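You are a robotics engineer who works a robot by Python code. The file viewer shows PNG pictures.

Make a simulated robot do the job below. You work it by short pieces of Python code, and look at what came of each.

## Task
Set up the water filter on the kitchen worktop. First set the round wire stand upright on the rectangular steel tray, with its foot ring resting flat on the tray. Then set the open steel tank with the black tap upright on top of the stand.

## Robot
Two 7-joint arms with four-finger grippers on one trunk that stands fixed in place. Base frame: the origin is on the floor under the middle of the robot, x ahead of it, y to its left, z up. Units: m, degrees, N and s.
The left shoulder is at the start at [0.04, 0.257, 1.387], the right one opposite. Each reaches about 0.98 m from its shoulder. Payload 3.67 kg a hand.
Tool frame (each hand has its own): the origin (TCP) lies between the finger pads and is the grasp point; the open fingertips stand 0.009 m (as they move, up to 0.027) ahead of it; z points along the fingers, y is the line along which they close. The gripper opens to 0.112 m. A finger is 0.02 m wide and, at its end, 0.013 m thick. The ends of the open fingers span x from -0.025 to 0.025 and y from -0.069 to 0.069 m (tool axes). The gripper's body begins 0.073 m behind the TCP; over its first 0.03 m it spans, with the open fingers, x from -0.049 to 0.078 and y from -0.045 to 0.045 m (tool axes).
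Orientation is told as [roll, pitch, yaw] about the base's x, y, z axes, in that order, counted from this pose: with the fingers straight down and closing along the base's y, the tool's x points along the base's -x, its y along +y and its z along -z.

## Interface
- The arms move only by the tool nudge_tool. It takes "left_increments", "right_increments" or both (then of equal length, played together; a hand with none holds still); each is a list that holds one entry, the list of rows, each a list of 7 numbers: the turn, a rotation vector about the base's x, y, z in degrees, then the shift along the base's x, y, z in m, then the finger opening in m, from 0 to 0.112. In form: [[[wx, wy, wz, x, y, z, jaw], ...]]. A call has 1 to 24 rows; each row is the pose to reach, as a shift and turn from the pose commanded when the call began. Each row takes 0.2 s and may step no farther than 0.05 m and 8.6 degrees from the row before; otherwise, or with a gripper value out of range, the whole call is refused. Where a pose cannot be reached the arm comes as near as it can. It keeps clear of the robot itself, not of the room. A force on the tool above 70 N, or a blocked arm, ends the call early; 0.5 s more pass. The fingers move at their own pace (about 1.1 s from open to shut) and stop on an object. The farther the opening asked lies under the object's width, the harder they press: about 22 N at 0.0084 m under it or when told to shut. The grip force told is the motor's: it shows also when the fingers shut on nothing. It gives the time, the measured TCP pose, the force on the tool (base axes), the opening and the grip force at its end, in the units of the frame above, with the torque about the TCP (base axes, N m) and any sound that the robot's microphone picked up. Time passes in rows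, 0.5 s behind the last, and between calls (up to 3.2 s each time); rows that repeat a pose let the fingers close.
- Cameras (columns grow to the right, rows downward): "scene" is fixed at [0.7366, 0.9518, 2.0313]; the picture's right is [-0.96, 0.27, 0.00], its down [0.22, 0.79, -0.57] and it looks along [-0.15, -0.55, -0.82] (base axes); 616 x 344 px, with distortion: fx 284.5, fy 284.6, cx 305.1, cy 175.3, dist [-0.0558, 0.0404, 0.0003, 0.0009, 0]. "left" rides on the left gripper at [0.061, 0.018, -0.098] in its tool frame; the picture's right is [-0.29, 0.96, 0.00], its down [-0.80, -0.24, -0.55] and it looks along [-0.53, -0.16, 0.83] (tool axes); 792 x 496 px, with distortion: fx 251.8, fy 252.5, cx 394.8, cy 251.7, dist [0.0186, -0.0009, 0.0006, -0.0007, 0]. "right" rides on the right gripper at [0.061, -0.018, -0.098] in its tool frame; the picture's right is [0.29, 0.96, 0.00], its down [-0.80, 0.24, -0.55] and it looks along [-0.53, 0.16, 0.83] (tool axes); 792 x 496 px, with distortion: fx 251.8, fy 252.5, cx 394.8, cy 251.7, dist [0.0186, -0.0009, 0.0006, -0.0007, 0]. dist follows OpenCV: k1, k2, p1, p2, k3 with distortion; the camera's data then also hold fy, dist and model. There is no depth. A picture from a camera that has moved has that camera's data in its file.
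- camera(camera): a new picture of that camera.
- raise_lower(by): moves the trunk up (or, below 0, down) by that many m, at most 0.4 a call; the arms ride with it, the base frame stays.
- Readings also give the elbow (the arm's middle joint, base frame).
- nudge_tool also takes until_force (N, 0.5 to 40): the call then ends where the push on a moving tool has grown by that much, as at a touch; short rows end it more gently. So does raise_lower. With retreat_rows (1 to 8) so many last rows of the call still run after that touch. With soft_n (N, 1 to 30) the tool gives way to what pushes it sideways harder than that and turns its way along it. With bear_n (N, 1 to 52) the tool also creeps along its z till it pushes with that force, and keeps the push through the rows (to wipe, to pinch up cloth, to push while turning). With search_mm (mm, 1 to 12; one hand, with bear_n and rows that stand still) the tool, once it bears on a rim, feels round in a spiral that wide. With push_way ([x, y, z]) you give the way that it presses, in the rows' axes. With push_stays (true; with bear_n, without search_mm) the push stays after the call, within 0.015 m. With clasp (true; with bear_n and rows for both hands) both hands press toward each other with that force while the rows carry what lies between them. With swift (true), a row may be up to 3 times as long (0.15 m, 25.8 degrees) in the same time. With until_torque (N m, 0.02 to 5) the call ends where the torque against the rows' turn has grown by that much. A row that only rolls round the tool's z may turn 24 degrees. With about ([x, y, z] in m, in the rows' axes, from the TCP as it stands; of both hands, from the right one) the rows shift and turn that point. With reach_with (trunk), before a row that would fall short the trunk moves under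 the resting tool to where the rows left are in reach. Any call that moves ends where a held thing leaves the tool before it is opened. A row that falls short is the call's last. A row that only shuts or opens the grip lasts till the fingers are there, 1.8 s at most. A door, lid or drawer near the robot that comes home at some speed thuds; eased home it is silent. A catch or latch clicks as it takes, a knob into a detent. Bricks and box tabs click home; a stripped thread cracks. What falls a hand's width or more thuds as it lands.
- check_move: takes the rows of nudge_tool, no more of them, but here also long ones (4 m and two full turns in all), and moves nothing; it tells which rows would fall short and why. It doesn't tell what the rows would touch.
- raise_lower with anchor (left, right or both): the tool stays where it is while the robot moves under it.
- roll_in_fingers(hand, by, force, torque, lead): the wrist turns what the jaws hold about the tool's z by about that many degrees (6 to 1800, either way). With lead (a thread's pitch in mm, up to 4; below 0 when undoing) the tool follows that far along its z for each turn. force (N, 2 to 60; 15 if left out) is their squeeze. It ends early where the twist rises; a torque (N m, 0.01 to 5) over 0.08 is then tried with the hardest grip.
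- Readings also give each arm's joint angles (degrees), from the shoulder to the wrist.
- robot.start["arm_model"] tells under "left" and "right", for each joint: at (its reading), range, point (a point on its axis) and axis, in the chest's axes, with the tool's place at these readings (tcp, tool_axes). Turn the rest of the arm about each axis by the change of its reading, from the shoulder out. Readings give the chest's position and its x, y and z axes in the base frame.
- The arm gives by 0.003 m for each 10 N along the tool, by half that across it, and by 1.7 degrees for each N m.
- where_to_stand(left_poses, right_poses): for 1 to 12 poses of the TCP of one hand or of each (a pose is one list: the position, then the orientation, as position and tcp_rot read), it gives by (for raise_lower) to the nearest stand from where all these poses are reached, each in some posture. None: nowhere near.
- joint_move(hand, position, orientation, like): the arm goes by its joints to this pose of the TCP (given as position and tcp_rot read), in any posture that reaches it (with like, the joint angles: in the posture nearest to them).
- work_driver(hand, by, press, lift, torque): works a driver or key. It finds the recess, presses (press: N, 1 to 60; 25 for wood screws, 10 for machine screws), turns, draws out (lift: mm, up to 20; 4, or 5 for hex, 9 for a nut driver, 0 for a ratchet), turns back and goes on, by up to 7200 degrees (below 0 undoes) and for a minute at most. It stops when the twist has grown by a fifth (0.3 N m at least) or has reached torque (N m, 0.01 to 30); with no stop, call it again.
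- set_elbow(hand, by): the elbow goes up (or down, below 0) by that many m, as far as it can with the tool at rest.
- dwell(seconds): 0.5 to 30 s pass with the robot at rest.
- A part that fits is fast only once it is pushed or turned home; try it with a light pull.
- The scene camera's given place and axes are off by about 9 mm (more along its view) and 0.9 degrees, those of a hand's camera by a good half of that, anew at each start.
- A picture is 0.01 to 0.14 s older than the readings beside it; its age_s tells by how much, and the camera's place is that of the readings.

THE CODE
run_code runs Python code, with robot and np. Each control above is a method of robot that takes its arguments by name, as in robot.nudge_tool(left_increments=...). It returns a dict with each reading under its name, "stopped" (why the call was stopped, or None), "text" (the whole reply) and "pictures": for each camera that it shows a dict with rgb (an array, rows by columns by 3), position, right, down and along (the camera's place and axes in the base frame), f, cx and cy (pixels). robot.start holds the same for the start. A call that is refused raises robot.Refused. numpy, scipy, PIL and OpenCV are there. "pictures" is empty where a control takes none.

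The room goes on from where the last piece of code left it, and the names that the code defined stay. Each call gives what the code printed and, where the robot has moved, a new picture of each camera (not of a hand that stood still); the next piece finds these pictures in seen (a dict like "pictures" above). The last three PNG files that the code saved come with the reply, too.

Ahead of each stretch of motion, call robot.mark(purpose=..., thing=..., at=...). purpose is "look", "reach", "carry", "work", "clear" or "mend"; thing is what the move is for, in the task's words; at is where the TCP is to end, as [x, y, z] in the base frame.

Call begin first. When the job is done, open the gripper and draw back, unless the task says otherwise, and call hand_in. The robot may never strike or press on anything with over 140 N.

Request:
begin()

```text
The code runs in /workdir/runs/start0.
time_s: 0.0
left_position: [0.3644, 0.3962, 1.473]
left_tcp_rot: [0.0, 0.0, 0.0]
left_force: [-0.3, -0.2, 0.1]
left_ft_torque: [0.0, -0.01, -0.03]
left_width: 0.1119
left_gripper_force: 0.0
left_joint angles: [17.6, 120.7, 14.1, 113.9, 131.7, -104.6, 28.5]
left_elbow: [0.0154, 0.5535, 1.5724]
right_position: [0.3464, 0.0651, 1.4552]
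right_tcp_rot: [0.0, 0.0, 0.0]
right_force: [1.0, -0.4, -0.2]
right_ft_torque: [-0.03, -0.03, 0.0]
right_width: 0.1116
right_gripper_force: 0.1
right_joint angles: [136.9, 17.5, -92.7, 101.4, -44.1, 92.5, -96.0]
right_elbow: [0.278, -0.3325, 1.6359]
trunk travel left (down, up): [-0.508, 0.006]
chest position: [0.0037, 0.0022, 1.3851]
chest axes: [[1.0, -0.0002, -0.0031], [0.0002, 1.0, -0.0018], [0.0031, 0.0018, 1.0]]
at 0 s; pictures: scene, right, left
```

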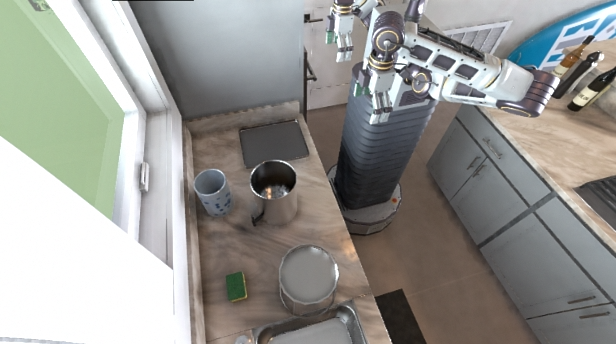

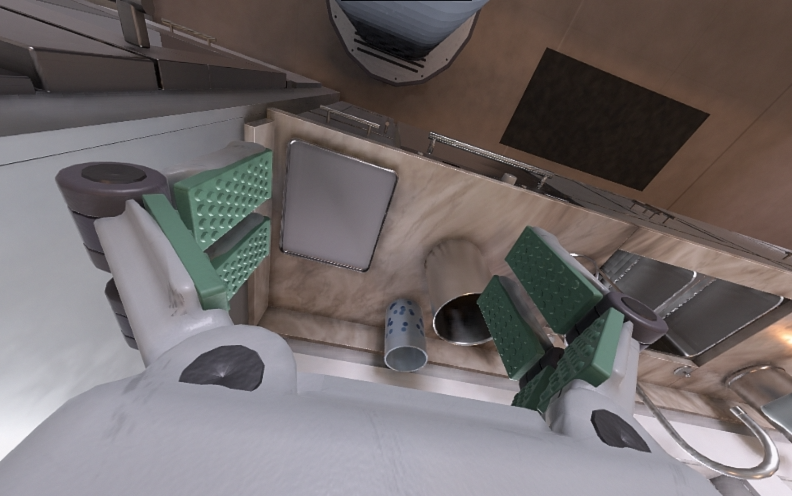

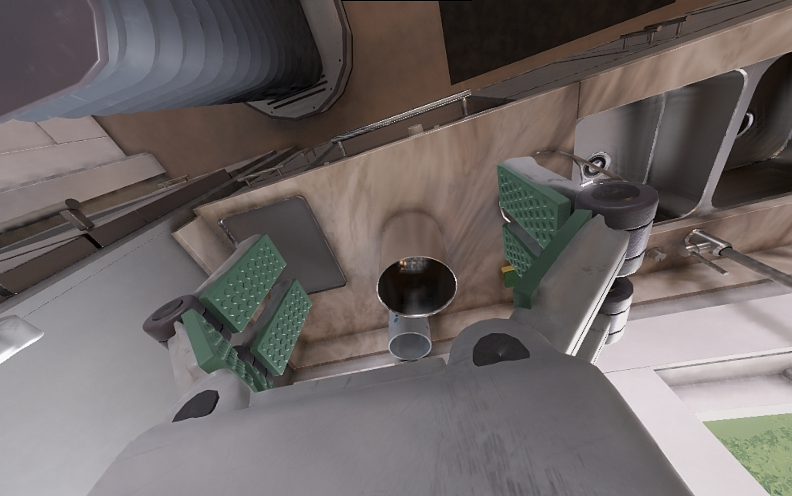

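```python
import cv2, json
from PIL import Image
S=robot.start
print(S.keys())
for k,v in S['pictures'].items():
    print(k,{a:b for a,b in v.items() if a!='rgb'})
print(S['arm_model'])
def crop(p,box,sc,name):
    im=Image.fromarray(p['rgb'] if isinstance(p,dict) else p).crop(box)
    im=im.resize((im.width*sc,im.height*sc),Image.BICUBIC); im.save(name)
crop(S['pictures']['scene'],(170,100,390,344),5,'a.png')
crop(S['pictures']['left'],(340,100,660,380),4,'b.png')
crop(S['pictures']['right'],(250,110,650,400),3,'c.png')
```

```text
dict_keys(['stopped', 'text', 'time_s', 'left_position', 'left_tcp_rot', 'left_force', 'left_ft_torque', 'left_width', 'left_gripper_force', 'left_joint angles', 'left_elbow', 'right_position', 'right_tcp_rot', 'right_force', 'right_ft_torque', 'right_width', 'right_gripper_force', 'right_joint angles', 'right_elbow', 'trunk travel left (down, up)', 'chest position', 'chest axes', 'pictures', 'arm_model'])
scene {'position': array([0.7366, 0.9518, 2.0313]), 'right': array([-0.9629,  0.27  ,  0.    ]), 'down': array([ 0.2217,  0.7908, -0.5705]), 'along': array([-0.154 , -0.5493, -0.8213]), 'f': 284.5, 'cx': 305.1, 'cy': 175.3, 'fy': 284.6, 'dist': array([-0.0558,  0.0404,  0.0003,  0.0009,  0.    ]), 'model': 'radial', 'age_s': 0.097}
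right {'position': array([0.2863, 0.0481, 1.5541]), 'right': array([-2.871e-01,  9.579e-01,  2.000e-04]), 'down': array([0.7979, 0.239 , 0.5534]), 'along': array([ 0.53  ,  0.1591, -0.833 ]), 'f': 251.8, 'cx': 394.8, 'cy': 251.7, 'fy': 252.5, 'dist': array([ 0.0186, -0.0009,  0.0006, -0.0007,  0.    ]), 'model': 'radial', 'age_s': 0.084}
left {'position': array([0.3052, 0.4148, 1.5693]), 'right': array([ 0.2879,  0.9576, -0.001 ]), 'down': array([ 0.7981, -0.2393,  0.553 ]), 'along': array([ 0.5293, -0.1601, -0.8332]), 'f': 251.8, 'cx': 394.8, 'cy': 251.7, 'fy': 252.5, 'dist': array([ 0.0186, -0.0009,  0.0006, -0.0007,  0.    ]), 'model': 'radial', 'age_s': 0.113}
{'left': {'at': [17.58, 120.71, 14.12, 113.92, 131.69, -104.58, 28.52], 'range': [[-66.0, 170.0], [-23.0, 147.0], [-147.0, 147.0], [2.0, 144.0], [-164.0, 164.0], [-115.0, 115.0], [-172.0, 172.0]], 'point': [[0.0357, 0.1786, 0.0014], [0.0357, 0.254, 0.0015], [0.0193, 0.3446, 0.0529], [0.0088, 0.5518, 0.189], [0.124, 0.5164, 0.2425], [0.3547, 0.3907, 0.3118], [0.3549, 0.3908, 0.2568]], 'axis': [[0.0, -1.0, -0.0018], [0.9523, -0.0005, 0.305], [0.1558, -0.8589, -0.4879], [0.4866, 0.4966, -0.7188], [-0.849, 0.4628, -0.255], [-0.4775, -0.8786, -0.0049], [-0.0053, -0.0027, 1.0]], 'slides': [False, False, False, False, False, False, False], 'tcp': [0.3558, 0.3913, 0.0903], 'tool_axes': [[-1.0, 0.0, -0.0053], [0.0, 1.0, 0.0027], [0.0053, 0.0027, -1.0]]}, 'right': {'at': [136.85, 17.52, -92.68, 101.43, -44.07, 92.49, -96.05], 'range': [[-66.0, 170.0], [-23.0, 147.0], [-147.0, 147.0], [2.0, 144.0], [-164.0, 164.0], [-115.0, 115.0], [-172.0, 172.0]], 'point': [[0.0357, -0.1836, 0.0007], [0.0357, -0.2591, 0.0006], [0.1043, -0.2909, 0.0741], [0.2719, -0.3345, 0.2517], [0.3076, -0.211, 0.2812], [0.3362, 0.0589, 0.2942], [0.3365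, 0.0591, 0.2392]], 'axis': [[0.0, -1.0, -0.0018], [0.7317, 0.0012, -0.6816], [0.65, -0.3023, 0.6972], [-0.7213, 0.0433, 0.6913], [0.1055, 0.9933, 0.0479], [-0.9944, 0.1059, -0.0049], [0.0054, 0.0039, -1.0]], 'slides': [False, False, False, False, False, False, False], 'tcp': [0.3374, 0.0597, 0.0727], 'tool_axes': [[-1.0, 0.0005, -0.0054], [0.0005, 1.0, 0.0039], [0.0054, 0.0039, -1.0]]}}
at 0 s; pictures: a.png, b.png, c.png
```

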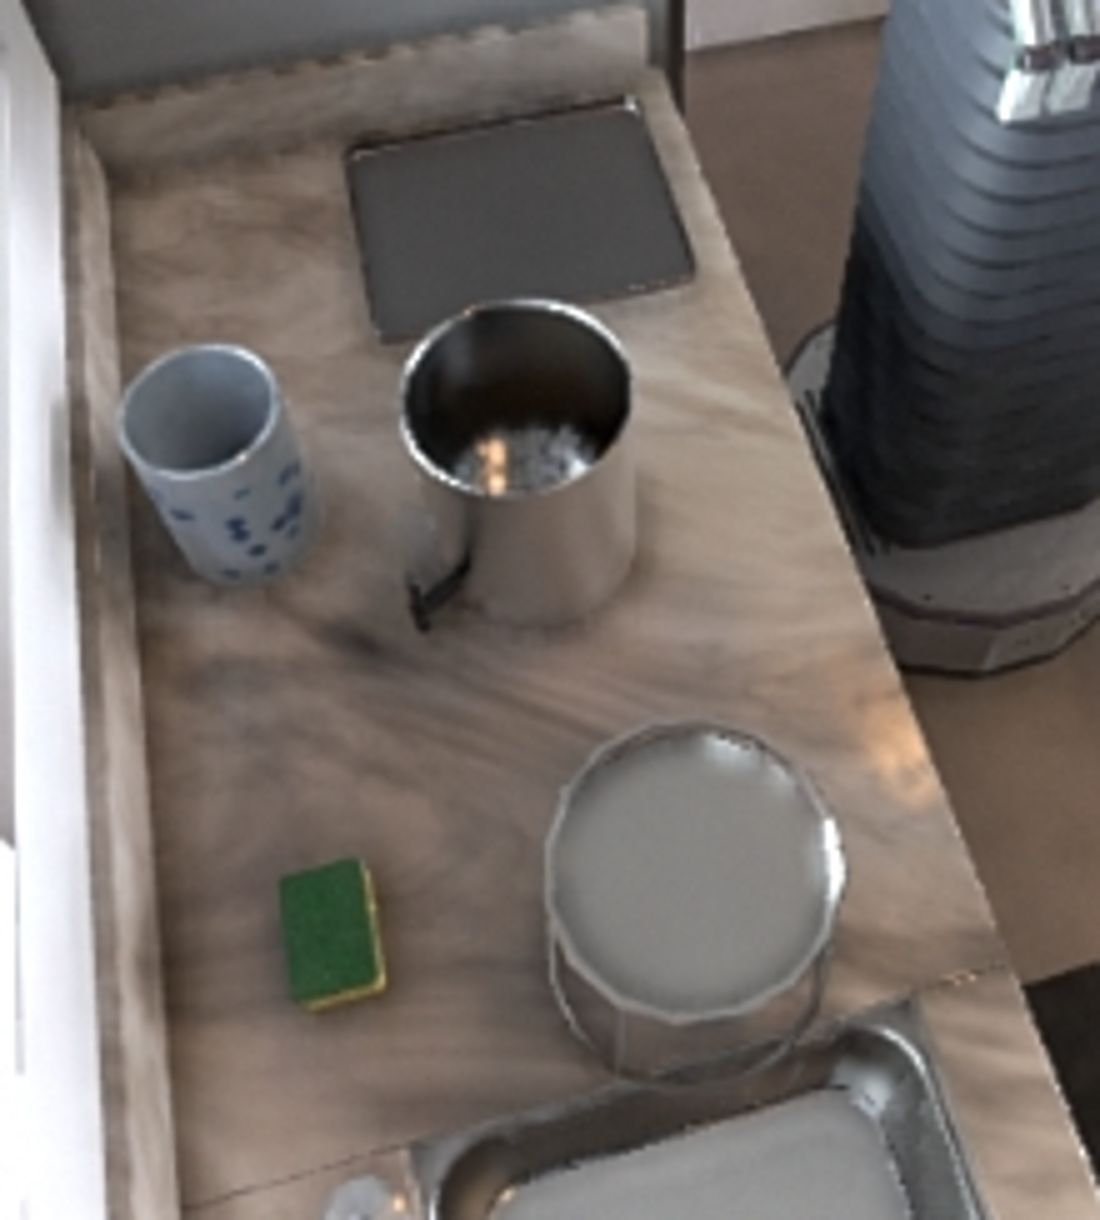

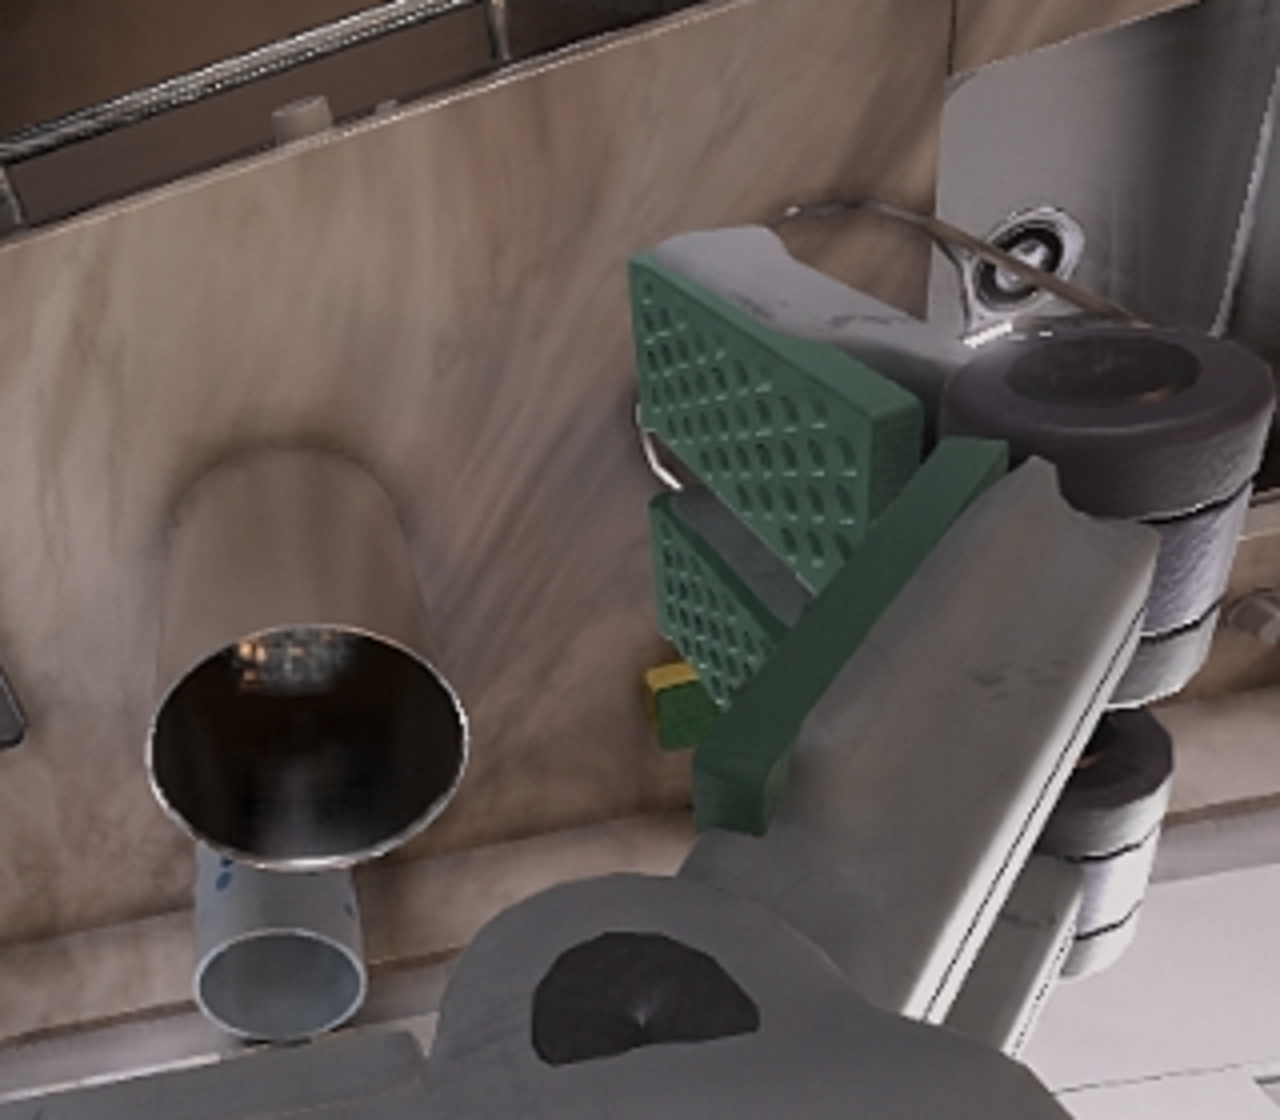

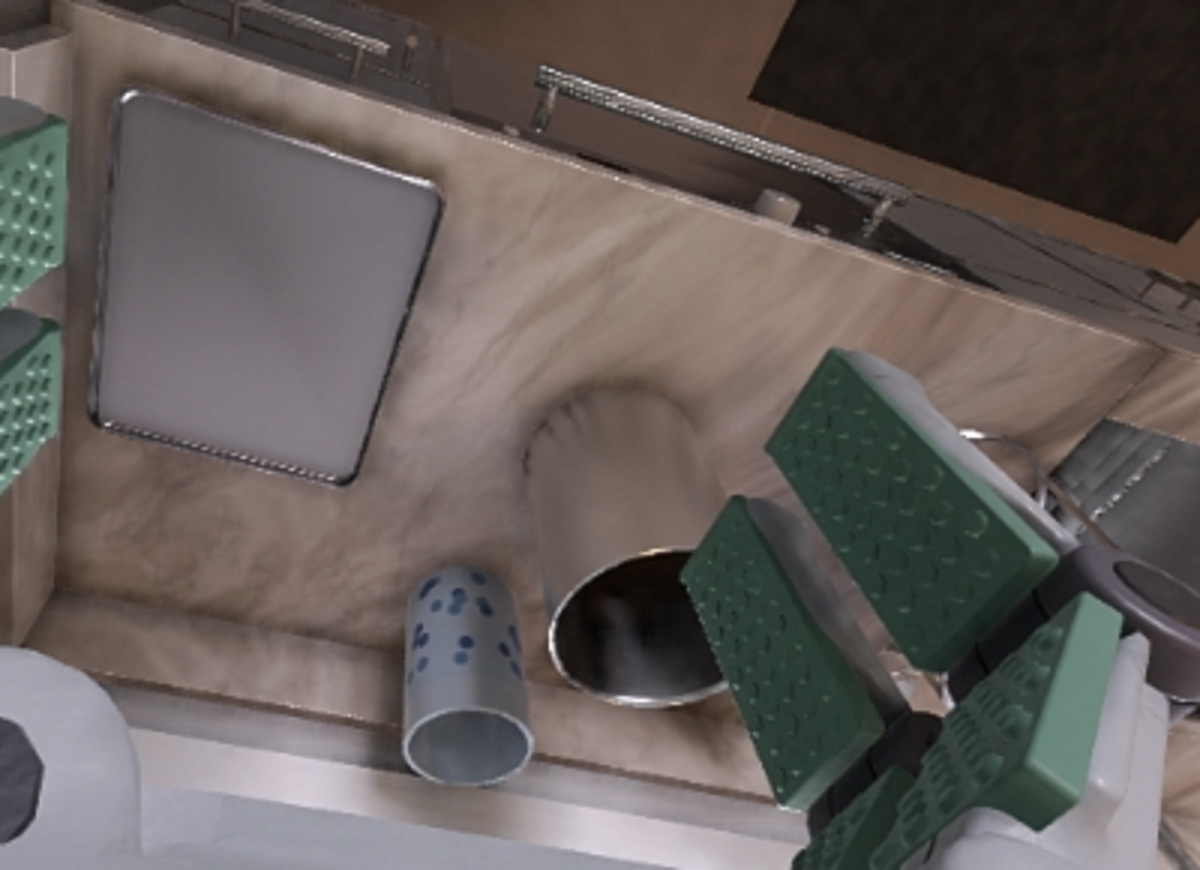

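```python
from scipy.spatial.transform import Rotation as Rot
from scipy.optimize import least_squares
def K(p): return np.array([[p['f'],0,p['cx']],[0,p['fy'],p['cy']],[0,0,1.]])
def Rc(p):
    R=np.array([p['right'],p['down'],p['along']],float); u,s,v=np.linalg.svd(R); return u@v
def ray(p,uv):
    n=cv2.undistortPointsIter(np.array(uv,float).reshape(-1,1,2),K(p),np.array(p['dist'],float),None,None,(3,50,1e-9)).reshape(-1,2)
    d=np.c_[n,np.ones(len(n))]@Rc(p); d/=np.linalg.norm(d,axis=1)[:,None]
    return d if len(d)>1 else d[0]
def proj(p,X):
    X=np.atleast_2d(np.array(X,float)); c=(X-p['position'])@Rc(p).T
    return cv2.projectPoints(c,np.zeros(3),np.zeros(3),K(p),np.array(p['dist'],float))[0].reshape(-1,2)
def onz(p,uv,z):
    d=np.atleast_2d(ray(p,uv)); t=(z-p['position'][2])/d[:,2]; r=p['position']+d*t[:,None]
    return r if len(r)>1 else r[0]
def tri(obs):
    A=np.zeros((3,3));b=np.zeros(3)
    for p,uv in obs:
        d=ray(p,uv);M=np.eye(3)-np.outer(d,d);A+=M;b+=M@p['position']
    X=np.linalg.solve(A,b)
    return X,[np.round(proj(p,X)[0]-uv,1) for p,uv in obs]
np.set_printoptions(precision=4,suppress=True,linewidth=150)
def avgpic(c,n=6):
    ps=[robot.camera(camera=c)['pictures'][c] for i in range(n)]
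    q=dict(ps[-1]); q['rgb']=np.mean([p['rgb'] for p in ps],axis=0).round().astype(np.uint8); return q
sc0=avgpic('scene');L0=avgpic('left',3);R0=avgpic('right',3)
def crop(p,box,sc,name,pts=None,grid=10,gam=1.0):
    a=p['rgb'] if isinstance(p,dict) else p
    a=(255*(a/255.)**gam).astype(np.uint8)
    im=Image.fromarray(a).crop(box)
    im=np.array(im.resize((im.width*sc,im.height*sc),Image.BICUBIC))
    if grid:
        for u in range(int(np.ceil(box[0]/grid))*grid,box[2],grid):
            x=int((u-box[0]+.5)*sc); cv2.line(im,(x,0),(x,8),(255,255,0),1); cv2.putText(im,str(u),(x-12,20),0,0.38,(255,255,0),1)
        for v in range(int(np.ceil(box[1]/grid))*grid,box[3],grid):
            y=int((v-box[1]+.5)*sc); cv2.line(im,(0,y),(8,y),(255,255,0),1); cv2.putText(im,str(v),(10,y+4),0,0.38,(255,255,0),1)
    if pts is not None:
        for u,v in pts:
            if abs(u)<5000 and abs(v)<5000: cv2.circle(im,(int((u-box[0]+.5)*sc),int((v-box[1]+.5)*sc)),1,(255,0,0),-1)
    Image.fromarray(im).save(name)
crop(sc0,(265,235,355,325),12,'a.png')
crop(sc0,(230,110,320,235),9,'b.png')
crop(L0,(485,135,645,245),8,'c.png')
```

```text
at 0 s; pictures: a.png, b.png, c.png
```

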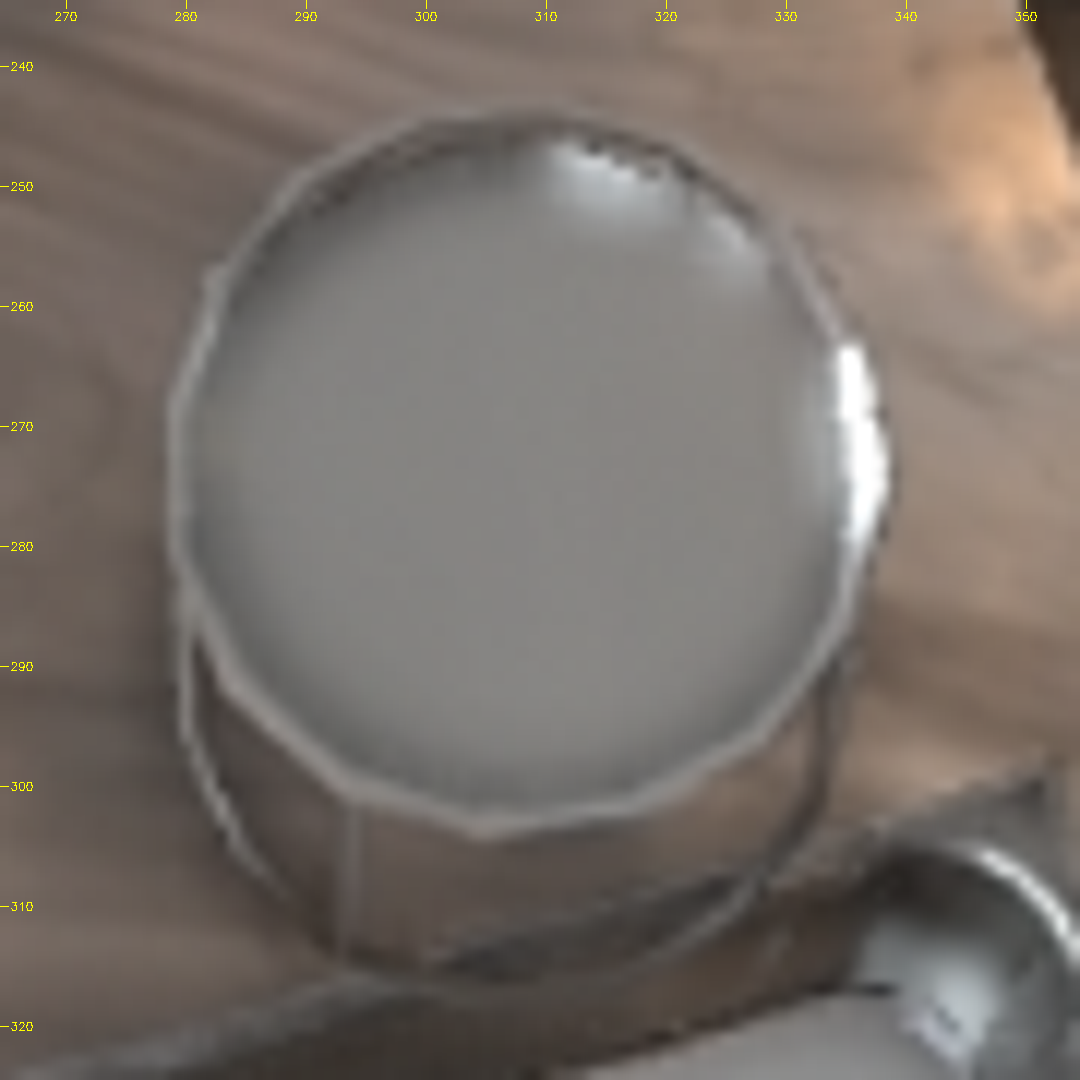

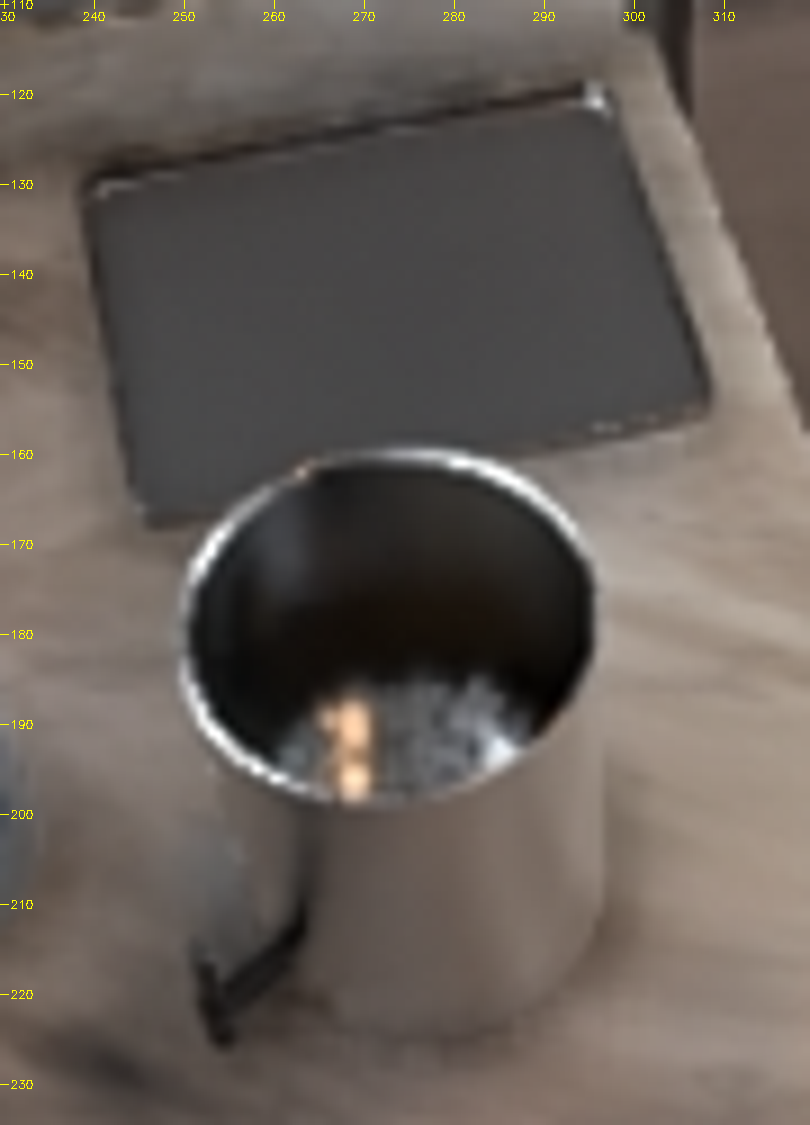

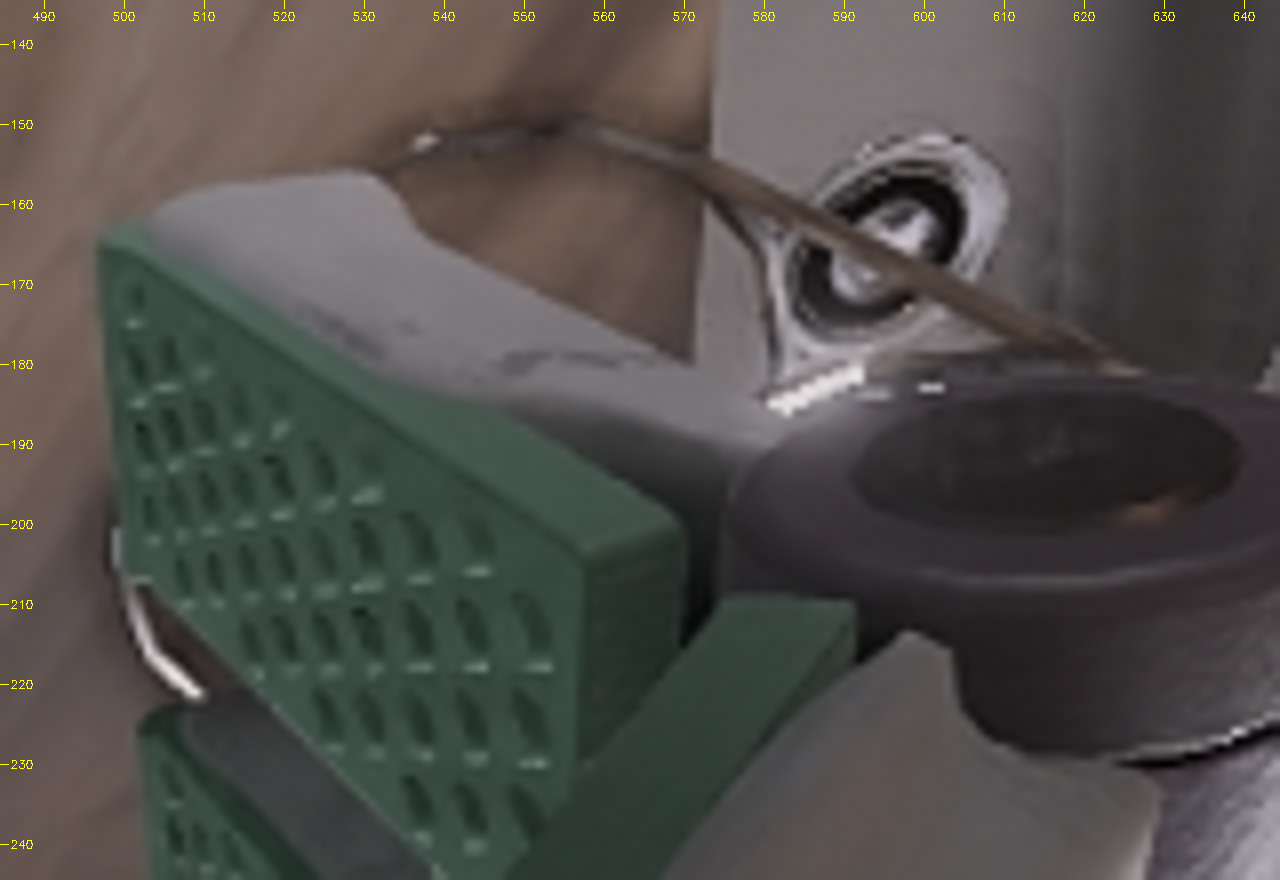

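```python
crop(R0,(265,125,415,285),7,'a.png')
crop(L0,(200,180,360,310),7,'b.png')
crop(L0,(365,195,475,370),7,'c.png')
```

```text
at 0 s; pictures: a.png, b.png, c.png
```

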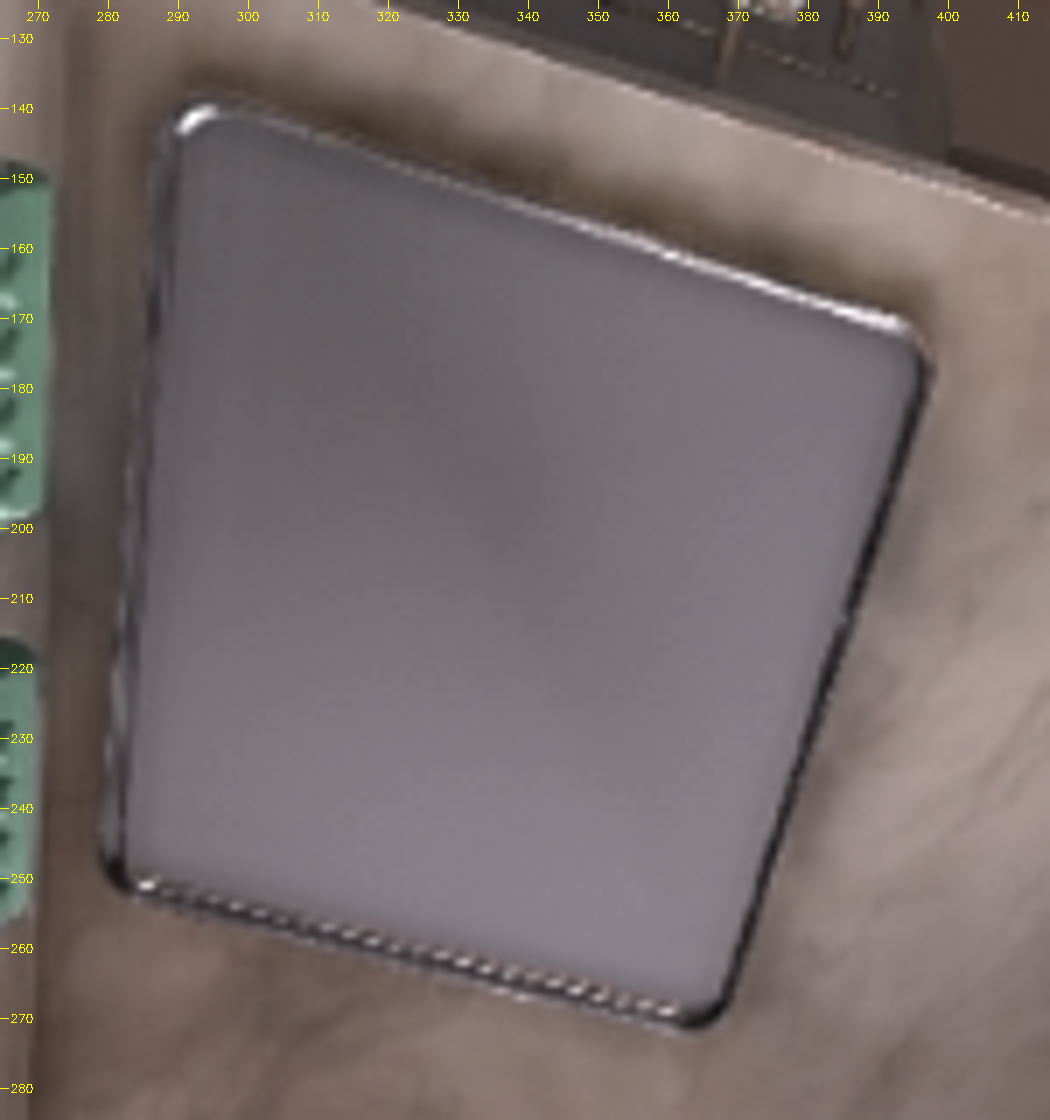

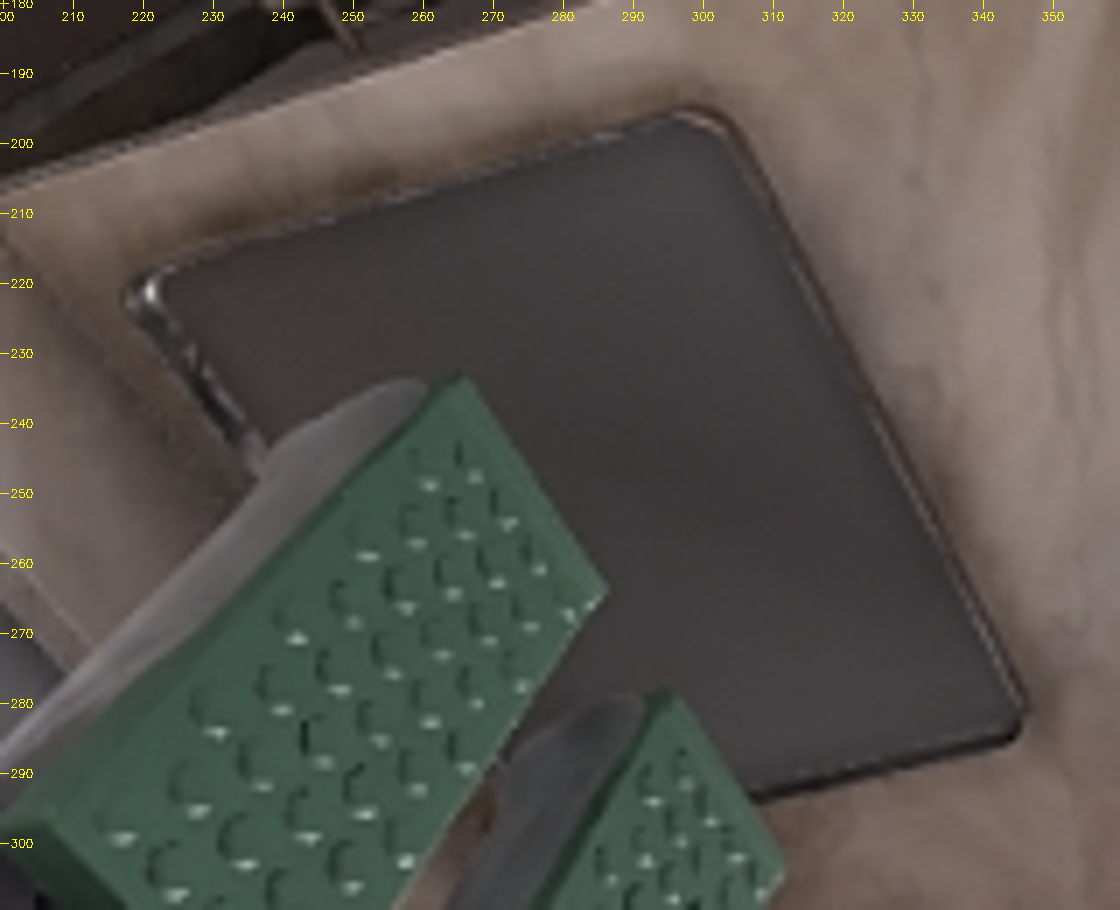

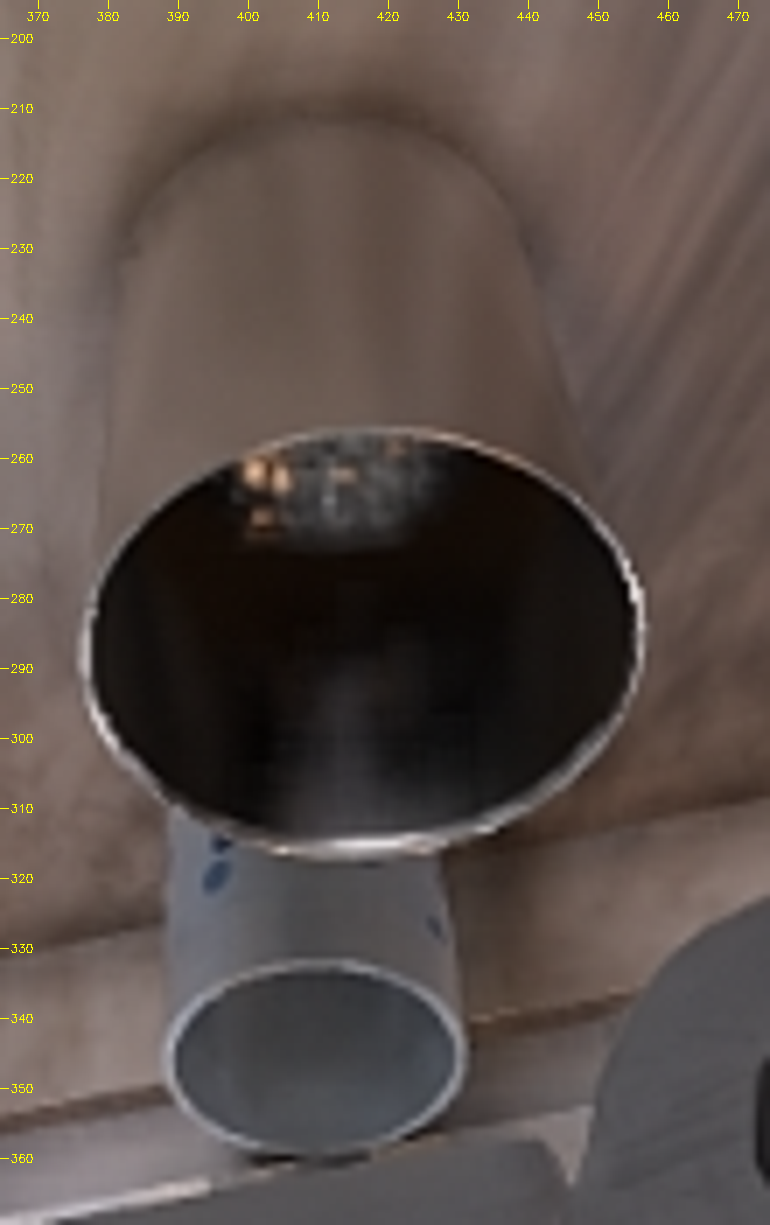

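```python
cs={'n-':[(R0,(290.3,140.3)),(L0,(217.5,220.5)),(sc0,(296.5,118.8))],
'n+':[(R0,(396,171.5)),(L0,(301.5,195)),(sc0,(308.8,155.5))],
'f+':[(R0,(367,270.8)),(L0,(346,284.5)),(sc0,(245,168))],
'f-':[(R0,(279.7,250.8)),(sc0,(238.8,129))]}
for k,o in cs.items(): print(k,tri(o),tri(o[:2])[0])
def px(box,sc,pts): return np.array([(box[0]+x/sc-.5,box[1]+y/sc-.5) for x,y in pts])
tankL=px((365,195),7,[(85,650),(105,570),(160,502),(250,450),(370,428),(480,445),(570,497),(625,565),(643,630),(620,715),(560,782),(480,828),(360,850),(250,835),(165,790),(105,720)])
tankS=px((230,110),9,[(185,640),(200,565),(240,512),(305,470),(400,453),(480,465),(550,507),(590,570),(596,630),(565,705),(500,765),(420,797),(340,800),(265,777),(205,720)])
tankR=px((250,110),3,[(551,640),(565,601),(600,570),(650,552),(685,550),(560,672),(600,695),(650,703),(700,695),(722,686)])
def fitcirc(obs,x0,fixz=None):
    def res(x):
        z=x[3] if fixz is None else fixz
        return np.concatenate([np.linalg.norm(np.atleast_2d(onz(p,uv,z))[:,:2]-x[:2],axis=1)-x[2] for p,uv in obs])
    r=least_squares(res,x0 if fixz is None else x0[:3]); return r.x,np.std(r.fun)
print('tank',fitcirc([(L0,tankL),(sc0,tankS),(R0,tankR)],[.68,.3,.09,1.1]))
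print('tank LR',fitcirc([(L0,tankL),(R0,tankR)],[.68,.3,.09,1.1]))
print('tank LS',fitcirc([(L0,tankL),(sc0,tankS)],[.68,.3,.09,1.1]))
topS=px((265,235),12,[(178,410),(180,540),(228,680),(345,785),(485,828),(640,800),(765,730),(845,605),(878,470),(850,350),(785,240),(680,150),(560,112),(430,122),(305,180),(225,280)])
footS=px((265,235),12,[(187,620),(188,740),(240,850),(340,955),(480,992),(640,965),(750,900),(820,790),(835,690)])
footL=px((485,135),8,[(425,142),(490,140),(560,128),(640,150),(720,205),(765,265),(778,345),(117,540),(135,620),(160,668),(195,692)])
print('foot',fitcirc([(L0,footL),(sc0,footS)],[.68,.7,.09,.9]))
for z in [1.0,1.05,1.1,1.15]: print(z,fitcirc([(sc0,topS)],[.68,.7,.09,.9],z))
for z in [.86,.88,.9,.92]: print(z,fitcirc([(sc0,footS)],[.68,.7,.09,.9],z),fitcirc([(L0,footL)],[.68,.7,.09,.9],z))
```

```text
n- (array([ 0.4683, -0.1554,  0.927 ]), [array([-2.5,  2.9]), array([-0.6, -0.4]), array([1.2, 0.8])]) [ 0.464  -0.1496  0.9311]
n+ (array([0.4703, 0.1   , 0.9154]), [array([-2.5,  3.2]), array([-0.5, -0.6]), array([1.6, 0.6])]) [0.4654 0.1033 0.9197]
f+ (array([0.7909, 0.0994, 0.926 ]), [array([-2.4,  2.2]), array([ 0.5, -0.6]), array([1.5, 0.8])]) [0.7781 0.1039 0.937 ]
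f- (array([ 0.7864, -0.1653,  0.9274]), [array([-1.9,  1.4]), array([0.9, 0.9])]) [ 0.7864 -0.1653  0.9274]
tank (array([0.6854, 0.347 , 0.0874, 1.1465]), np.float64(0.005332571541180257))
tank LR (array([0.6799, 0.3515, 0.0876, 1.1478]), np.float64(0.0007976129986097168))
tank LS (array([0.6876, 0.3448, 0.0883, 1.1439]), np.float64(0.005397094032766409))
foot (array([0.6531, 0.7108, 0.1039, 0.9191]), np.float64(0.006127215664521332))
1.0 (array([0.6477, 0.6712, 0.1057]), np.float64(0.0013005705250241511))
1.05 (array([0.6521, 0.6848, 0.1005]), np.float64(0.001237515617382139))
1.1 (array([0.6564, 0.6984, 0.0954]), np.float64(0.0011744607097401172))
1.15 (array([0.6607, 0.712 , 0.0903]), np.float64(0.0011114058020981097))
0.86 (array([0.656 , 0.6923, 0.1084]), np.float64(0.0013764230940518807)) (array([0.677 , 0.7392, 0.1128]), np.float64(0.0014032315454736214))
0.88 (array([0.6574, 0.6967, 0.1065]), np.float64(0.0013529206080269323)) (array([0.6666, 0.7301, 0.1097]), np.float64(0.0013636648869236828))
0.9 (array([0.6587, 0.7011, 0.1047]), np.float64(0.0013294181220020148)) (array([0.6561, 0.7209, 0.1065]), np.float64(0.0013240982283737291))
0.92 (array([0.6601, 0.7056, 0.1028]), np.float64(0.0013059156359770713)) (array([0.6456, 0.7118, 0.1033]), np.float64(0.0012845315698238634))
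at 0 s; pictures: none, as the robot has not moved
```

```python
def az(v): return np.degrees(np.arctan2(v[1],v[0]))
cT=fitcirc([(sc0,topS)],[.68,.7,.09,.9],1.128)[0];print(cT)
for uv in [(294,300.5),(282.8,257.5),(337.7,273.5)]:
    X=onz(sc0,uv,1.128);print(X,az(X[:2]-cT[:2]))
X=onz(sc0,(293,314),.92);print('foot',az(X[:2]-[.6601,.7056]))
X=onz(L0,(560,151.5),.92);print('footL',az(X[:2]-[.6456,.7118]))
for uv in [(263,212),(253,221),(252,217),(254,225)]:
    for z in [.95,.97]:
        X=onz(sc0,uv,z);print(uv,X,az(X[:2]-[.692,.340]),np.linalg.norm(X[:2]-[.692,.340]))
print(fitcirc([(sc0,tankS)],[.68,.3,.09,1.1],1.147))
crop(sc0,(300,0,460,140),7,'a.png')
crop(R0,(540,230,680,370),7,'b.png')
crop(sc0,(0,0,616,344),2,'c.png',grid=50)
```

```text
[0.6588 0.706  0.0926]
[0.7219 0.7762 1.128 ] 48.02538192832483
[0.724  0.6395 1.128 ] -45.553274650175595
[0.5701 0.7359 1.128 ] 161.39336732808565
foot 45.05558478468808
footL 152.88391224661768
(263, 212) [0.7577 0.3633 0.95  ] 19.48512069865881 0.06971530619885409
(263, 212) [0.7573 0.3741 0.97  ] 27.59006859055881 0.07371441006985979
(253, 221) [0.8061 0.3935 0.95  ] 25.115262347700707 0.1260085952606703
(253, 221) [0.8048 0.4038 0.97  ] 29.4943128960469 0.1296061768410186
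(252, 217) [0.807 0.374 0.95 ] 16.490830259810398 0.11992954179694867
(252, 217) [0.8057 0.3847 0.97  ] 21.475751048148844 0.12217659809866033
(254, 225) [0.8052 0.4126 0.95  ] 32.66722208841685 0.13448860098653742
(254, 225) [0.8039 0.4226 0.97  ] 36.41028279604862 0.13910014906592416
(array([0.6918, 0.3403, 0.0874]), np.float64(0.0009939943751167877))
at 0 s; pictures: a.png, b.png, c.png
```

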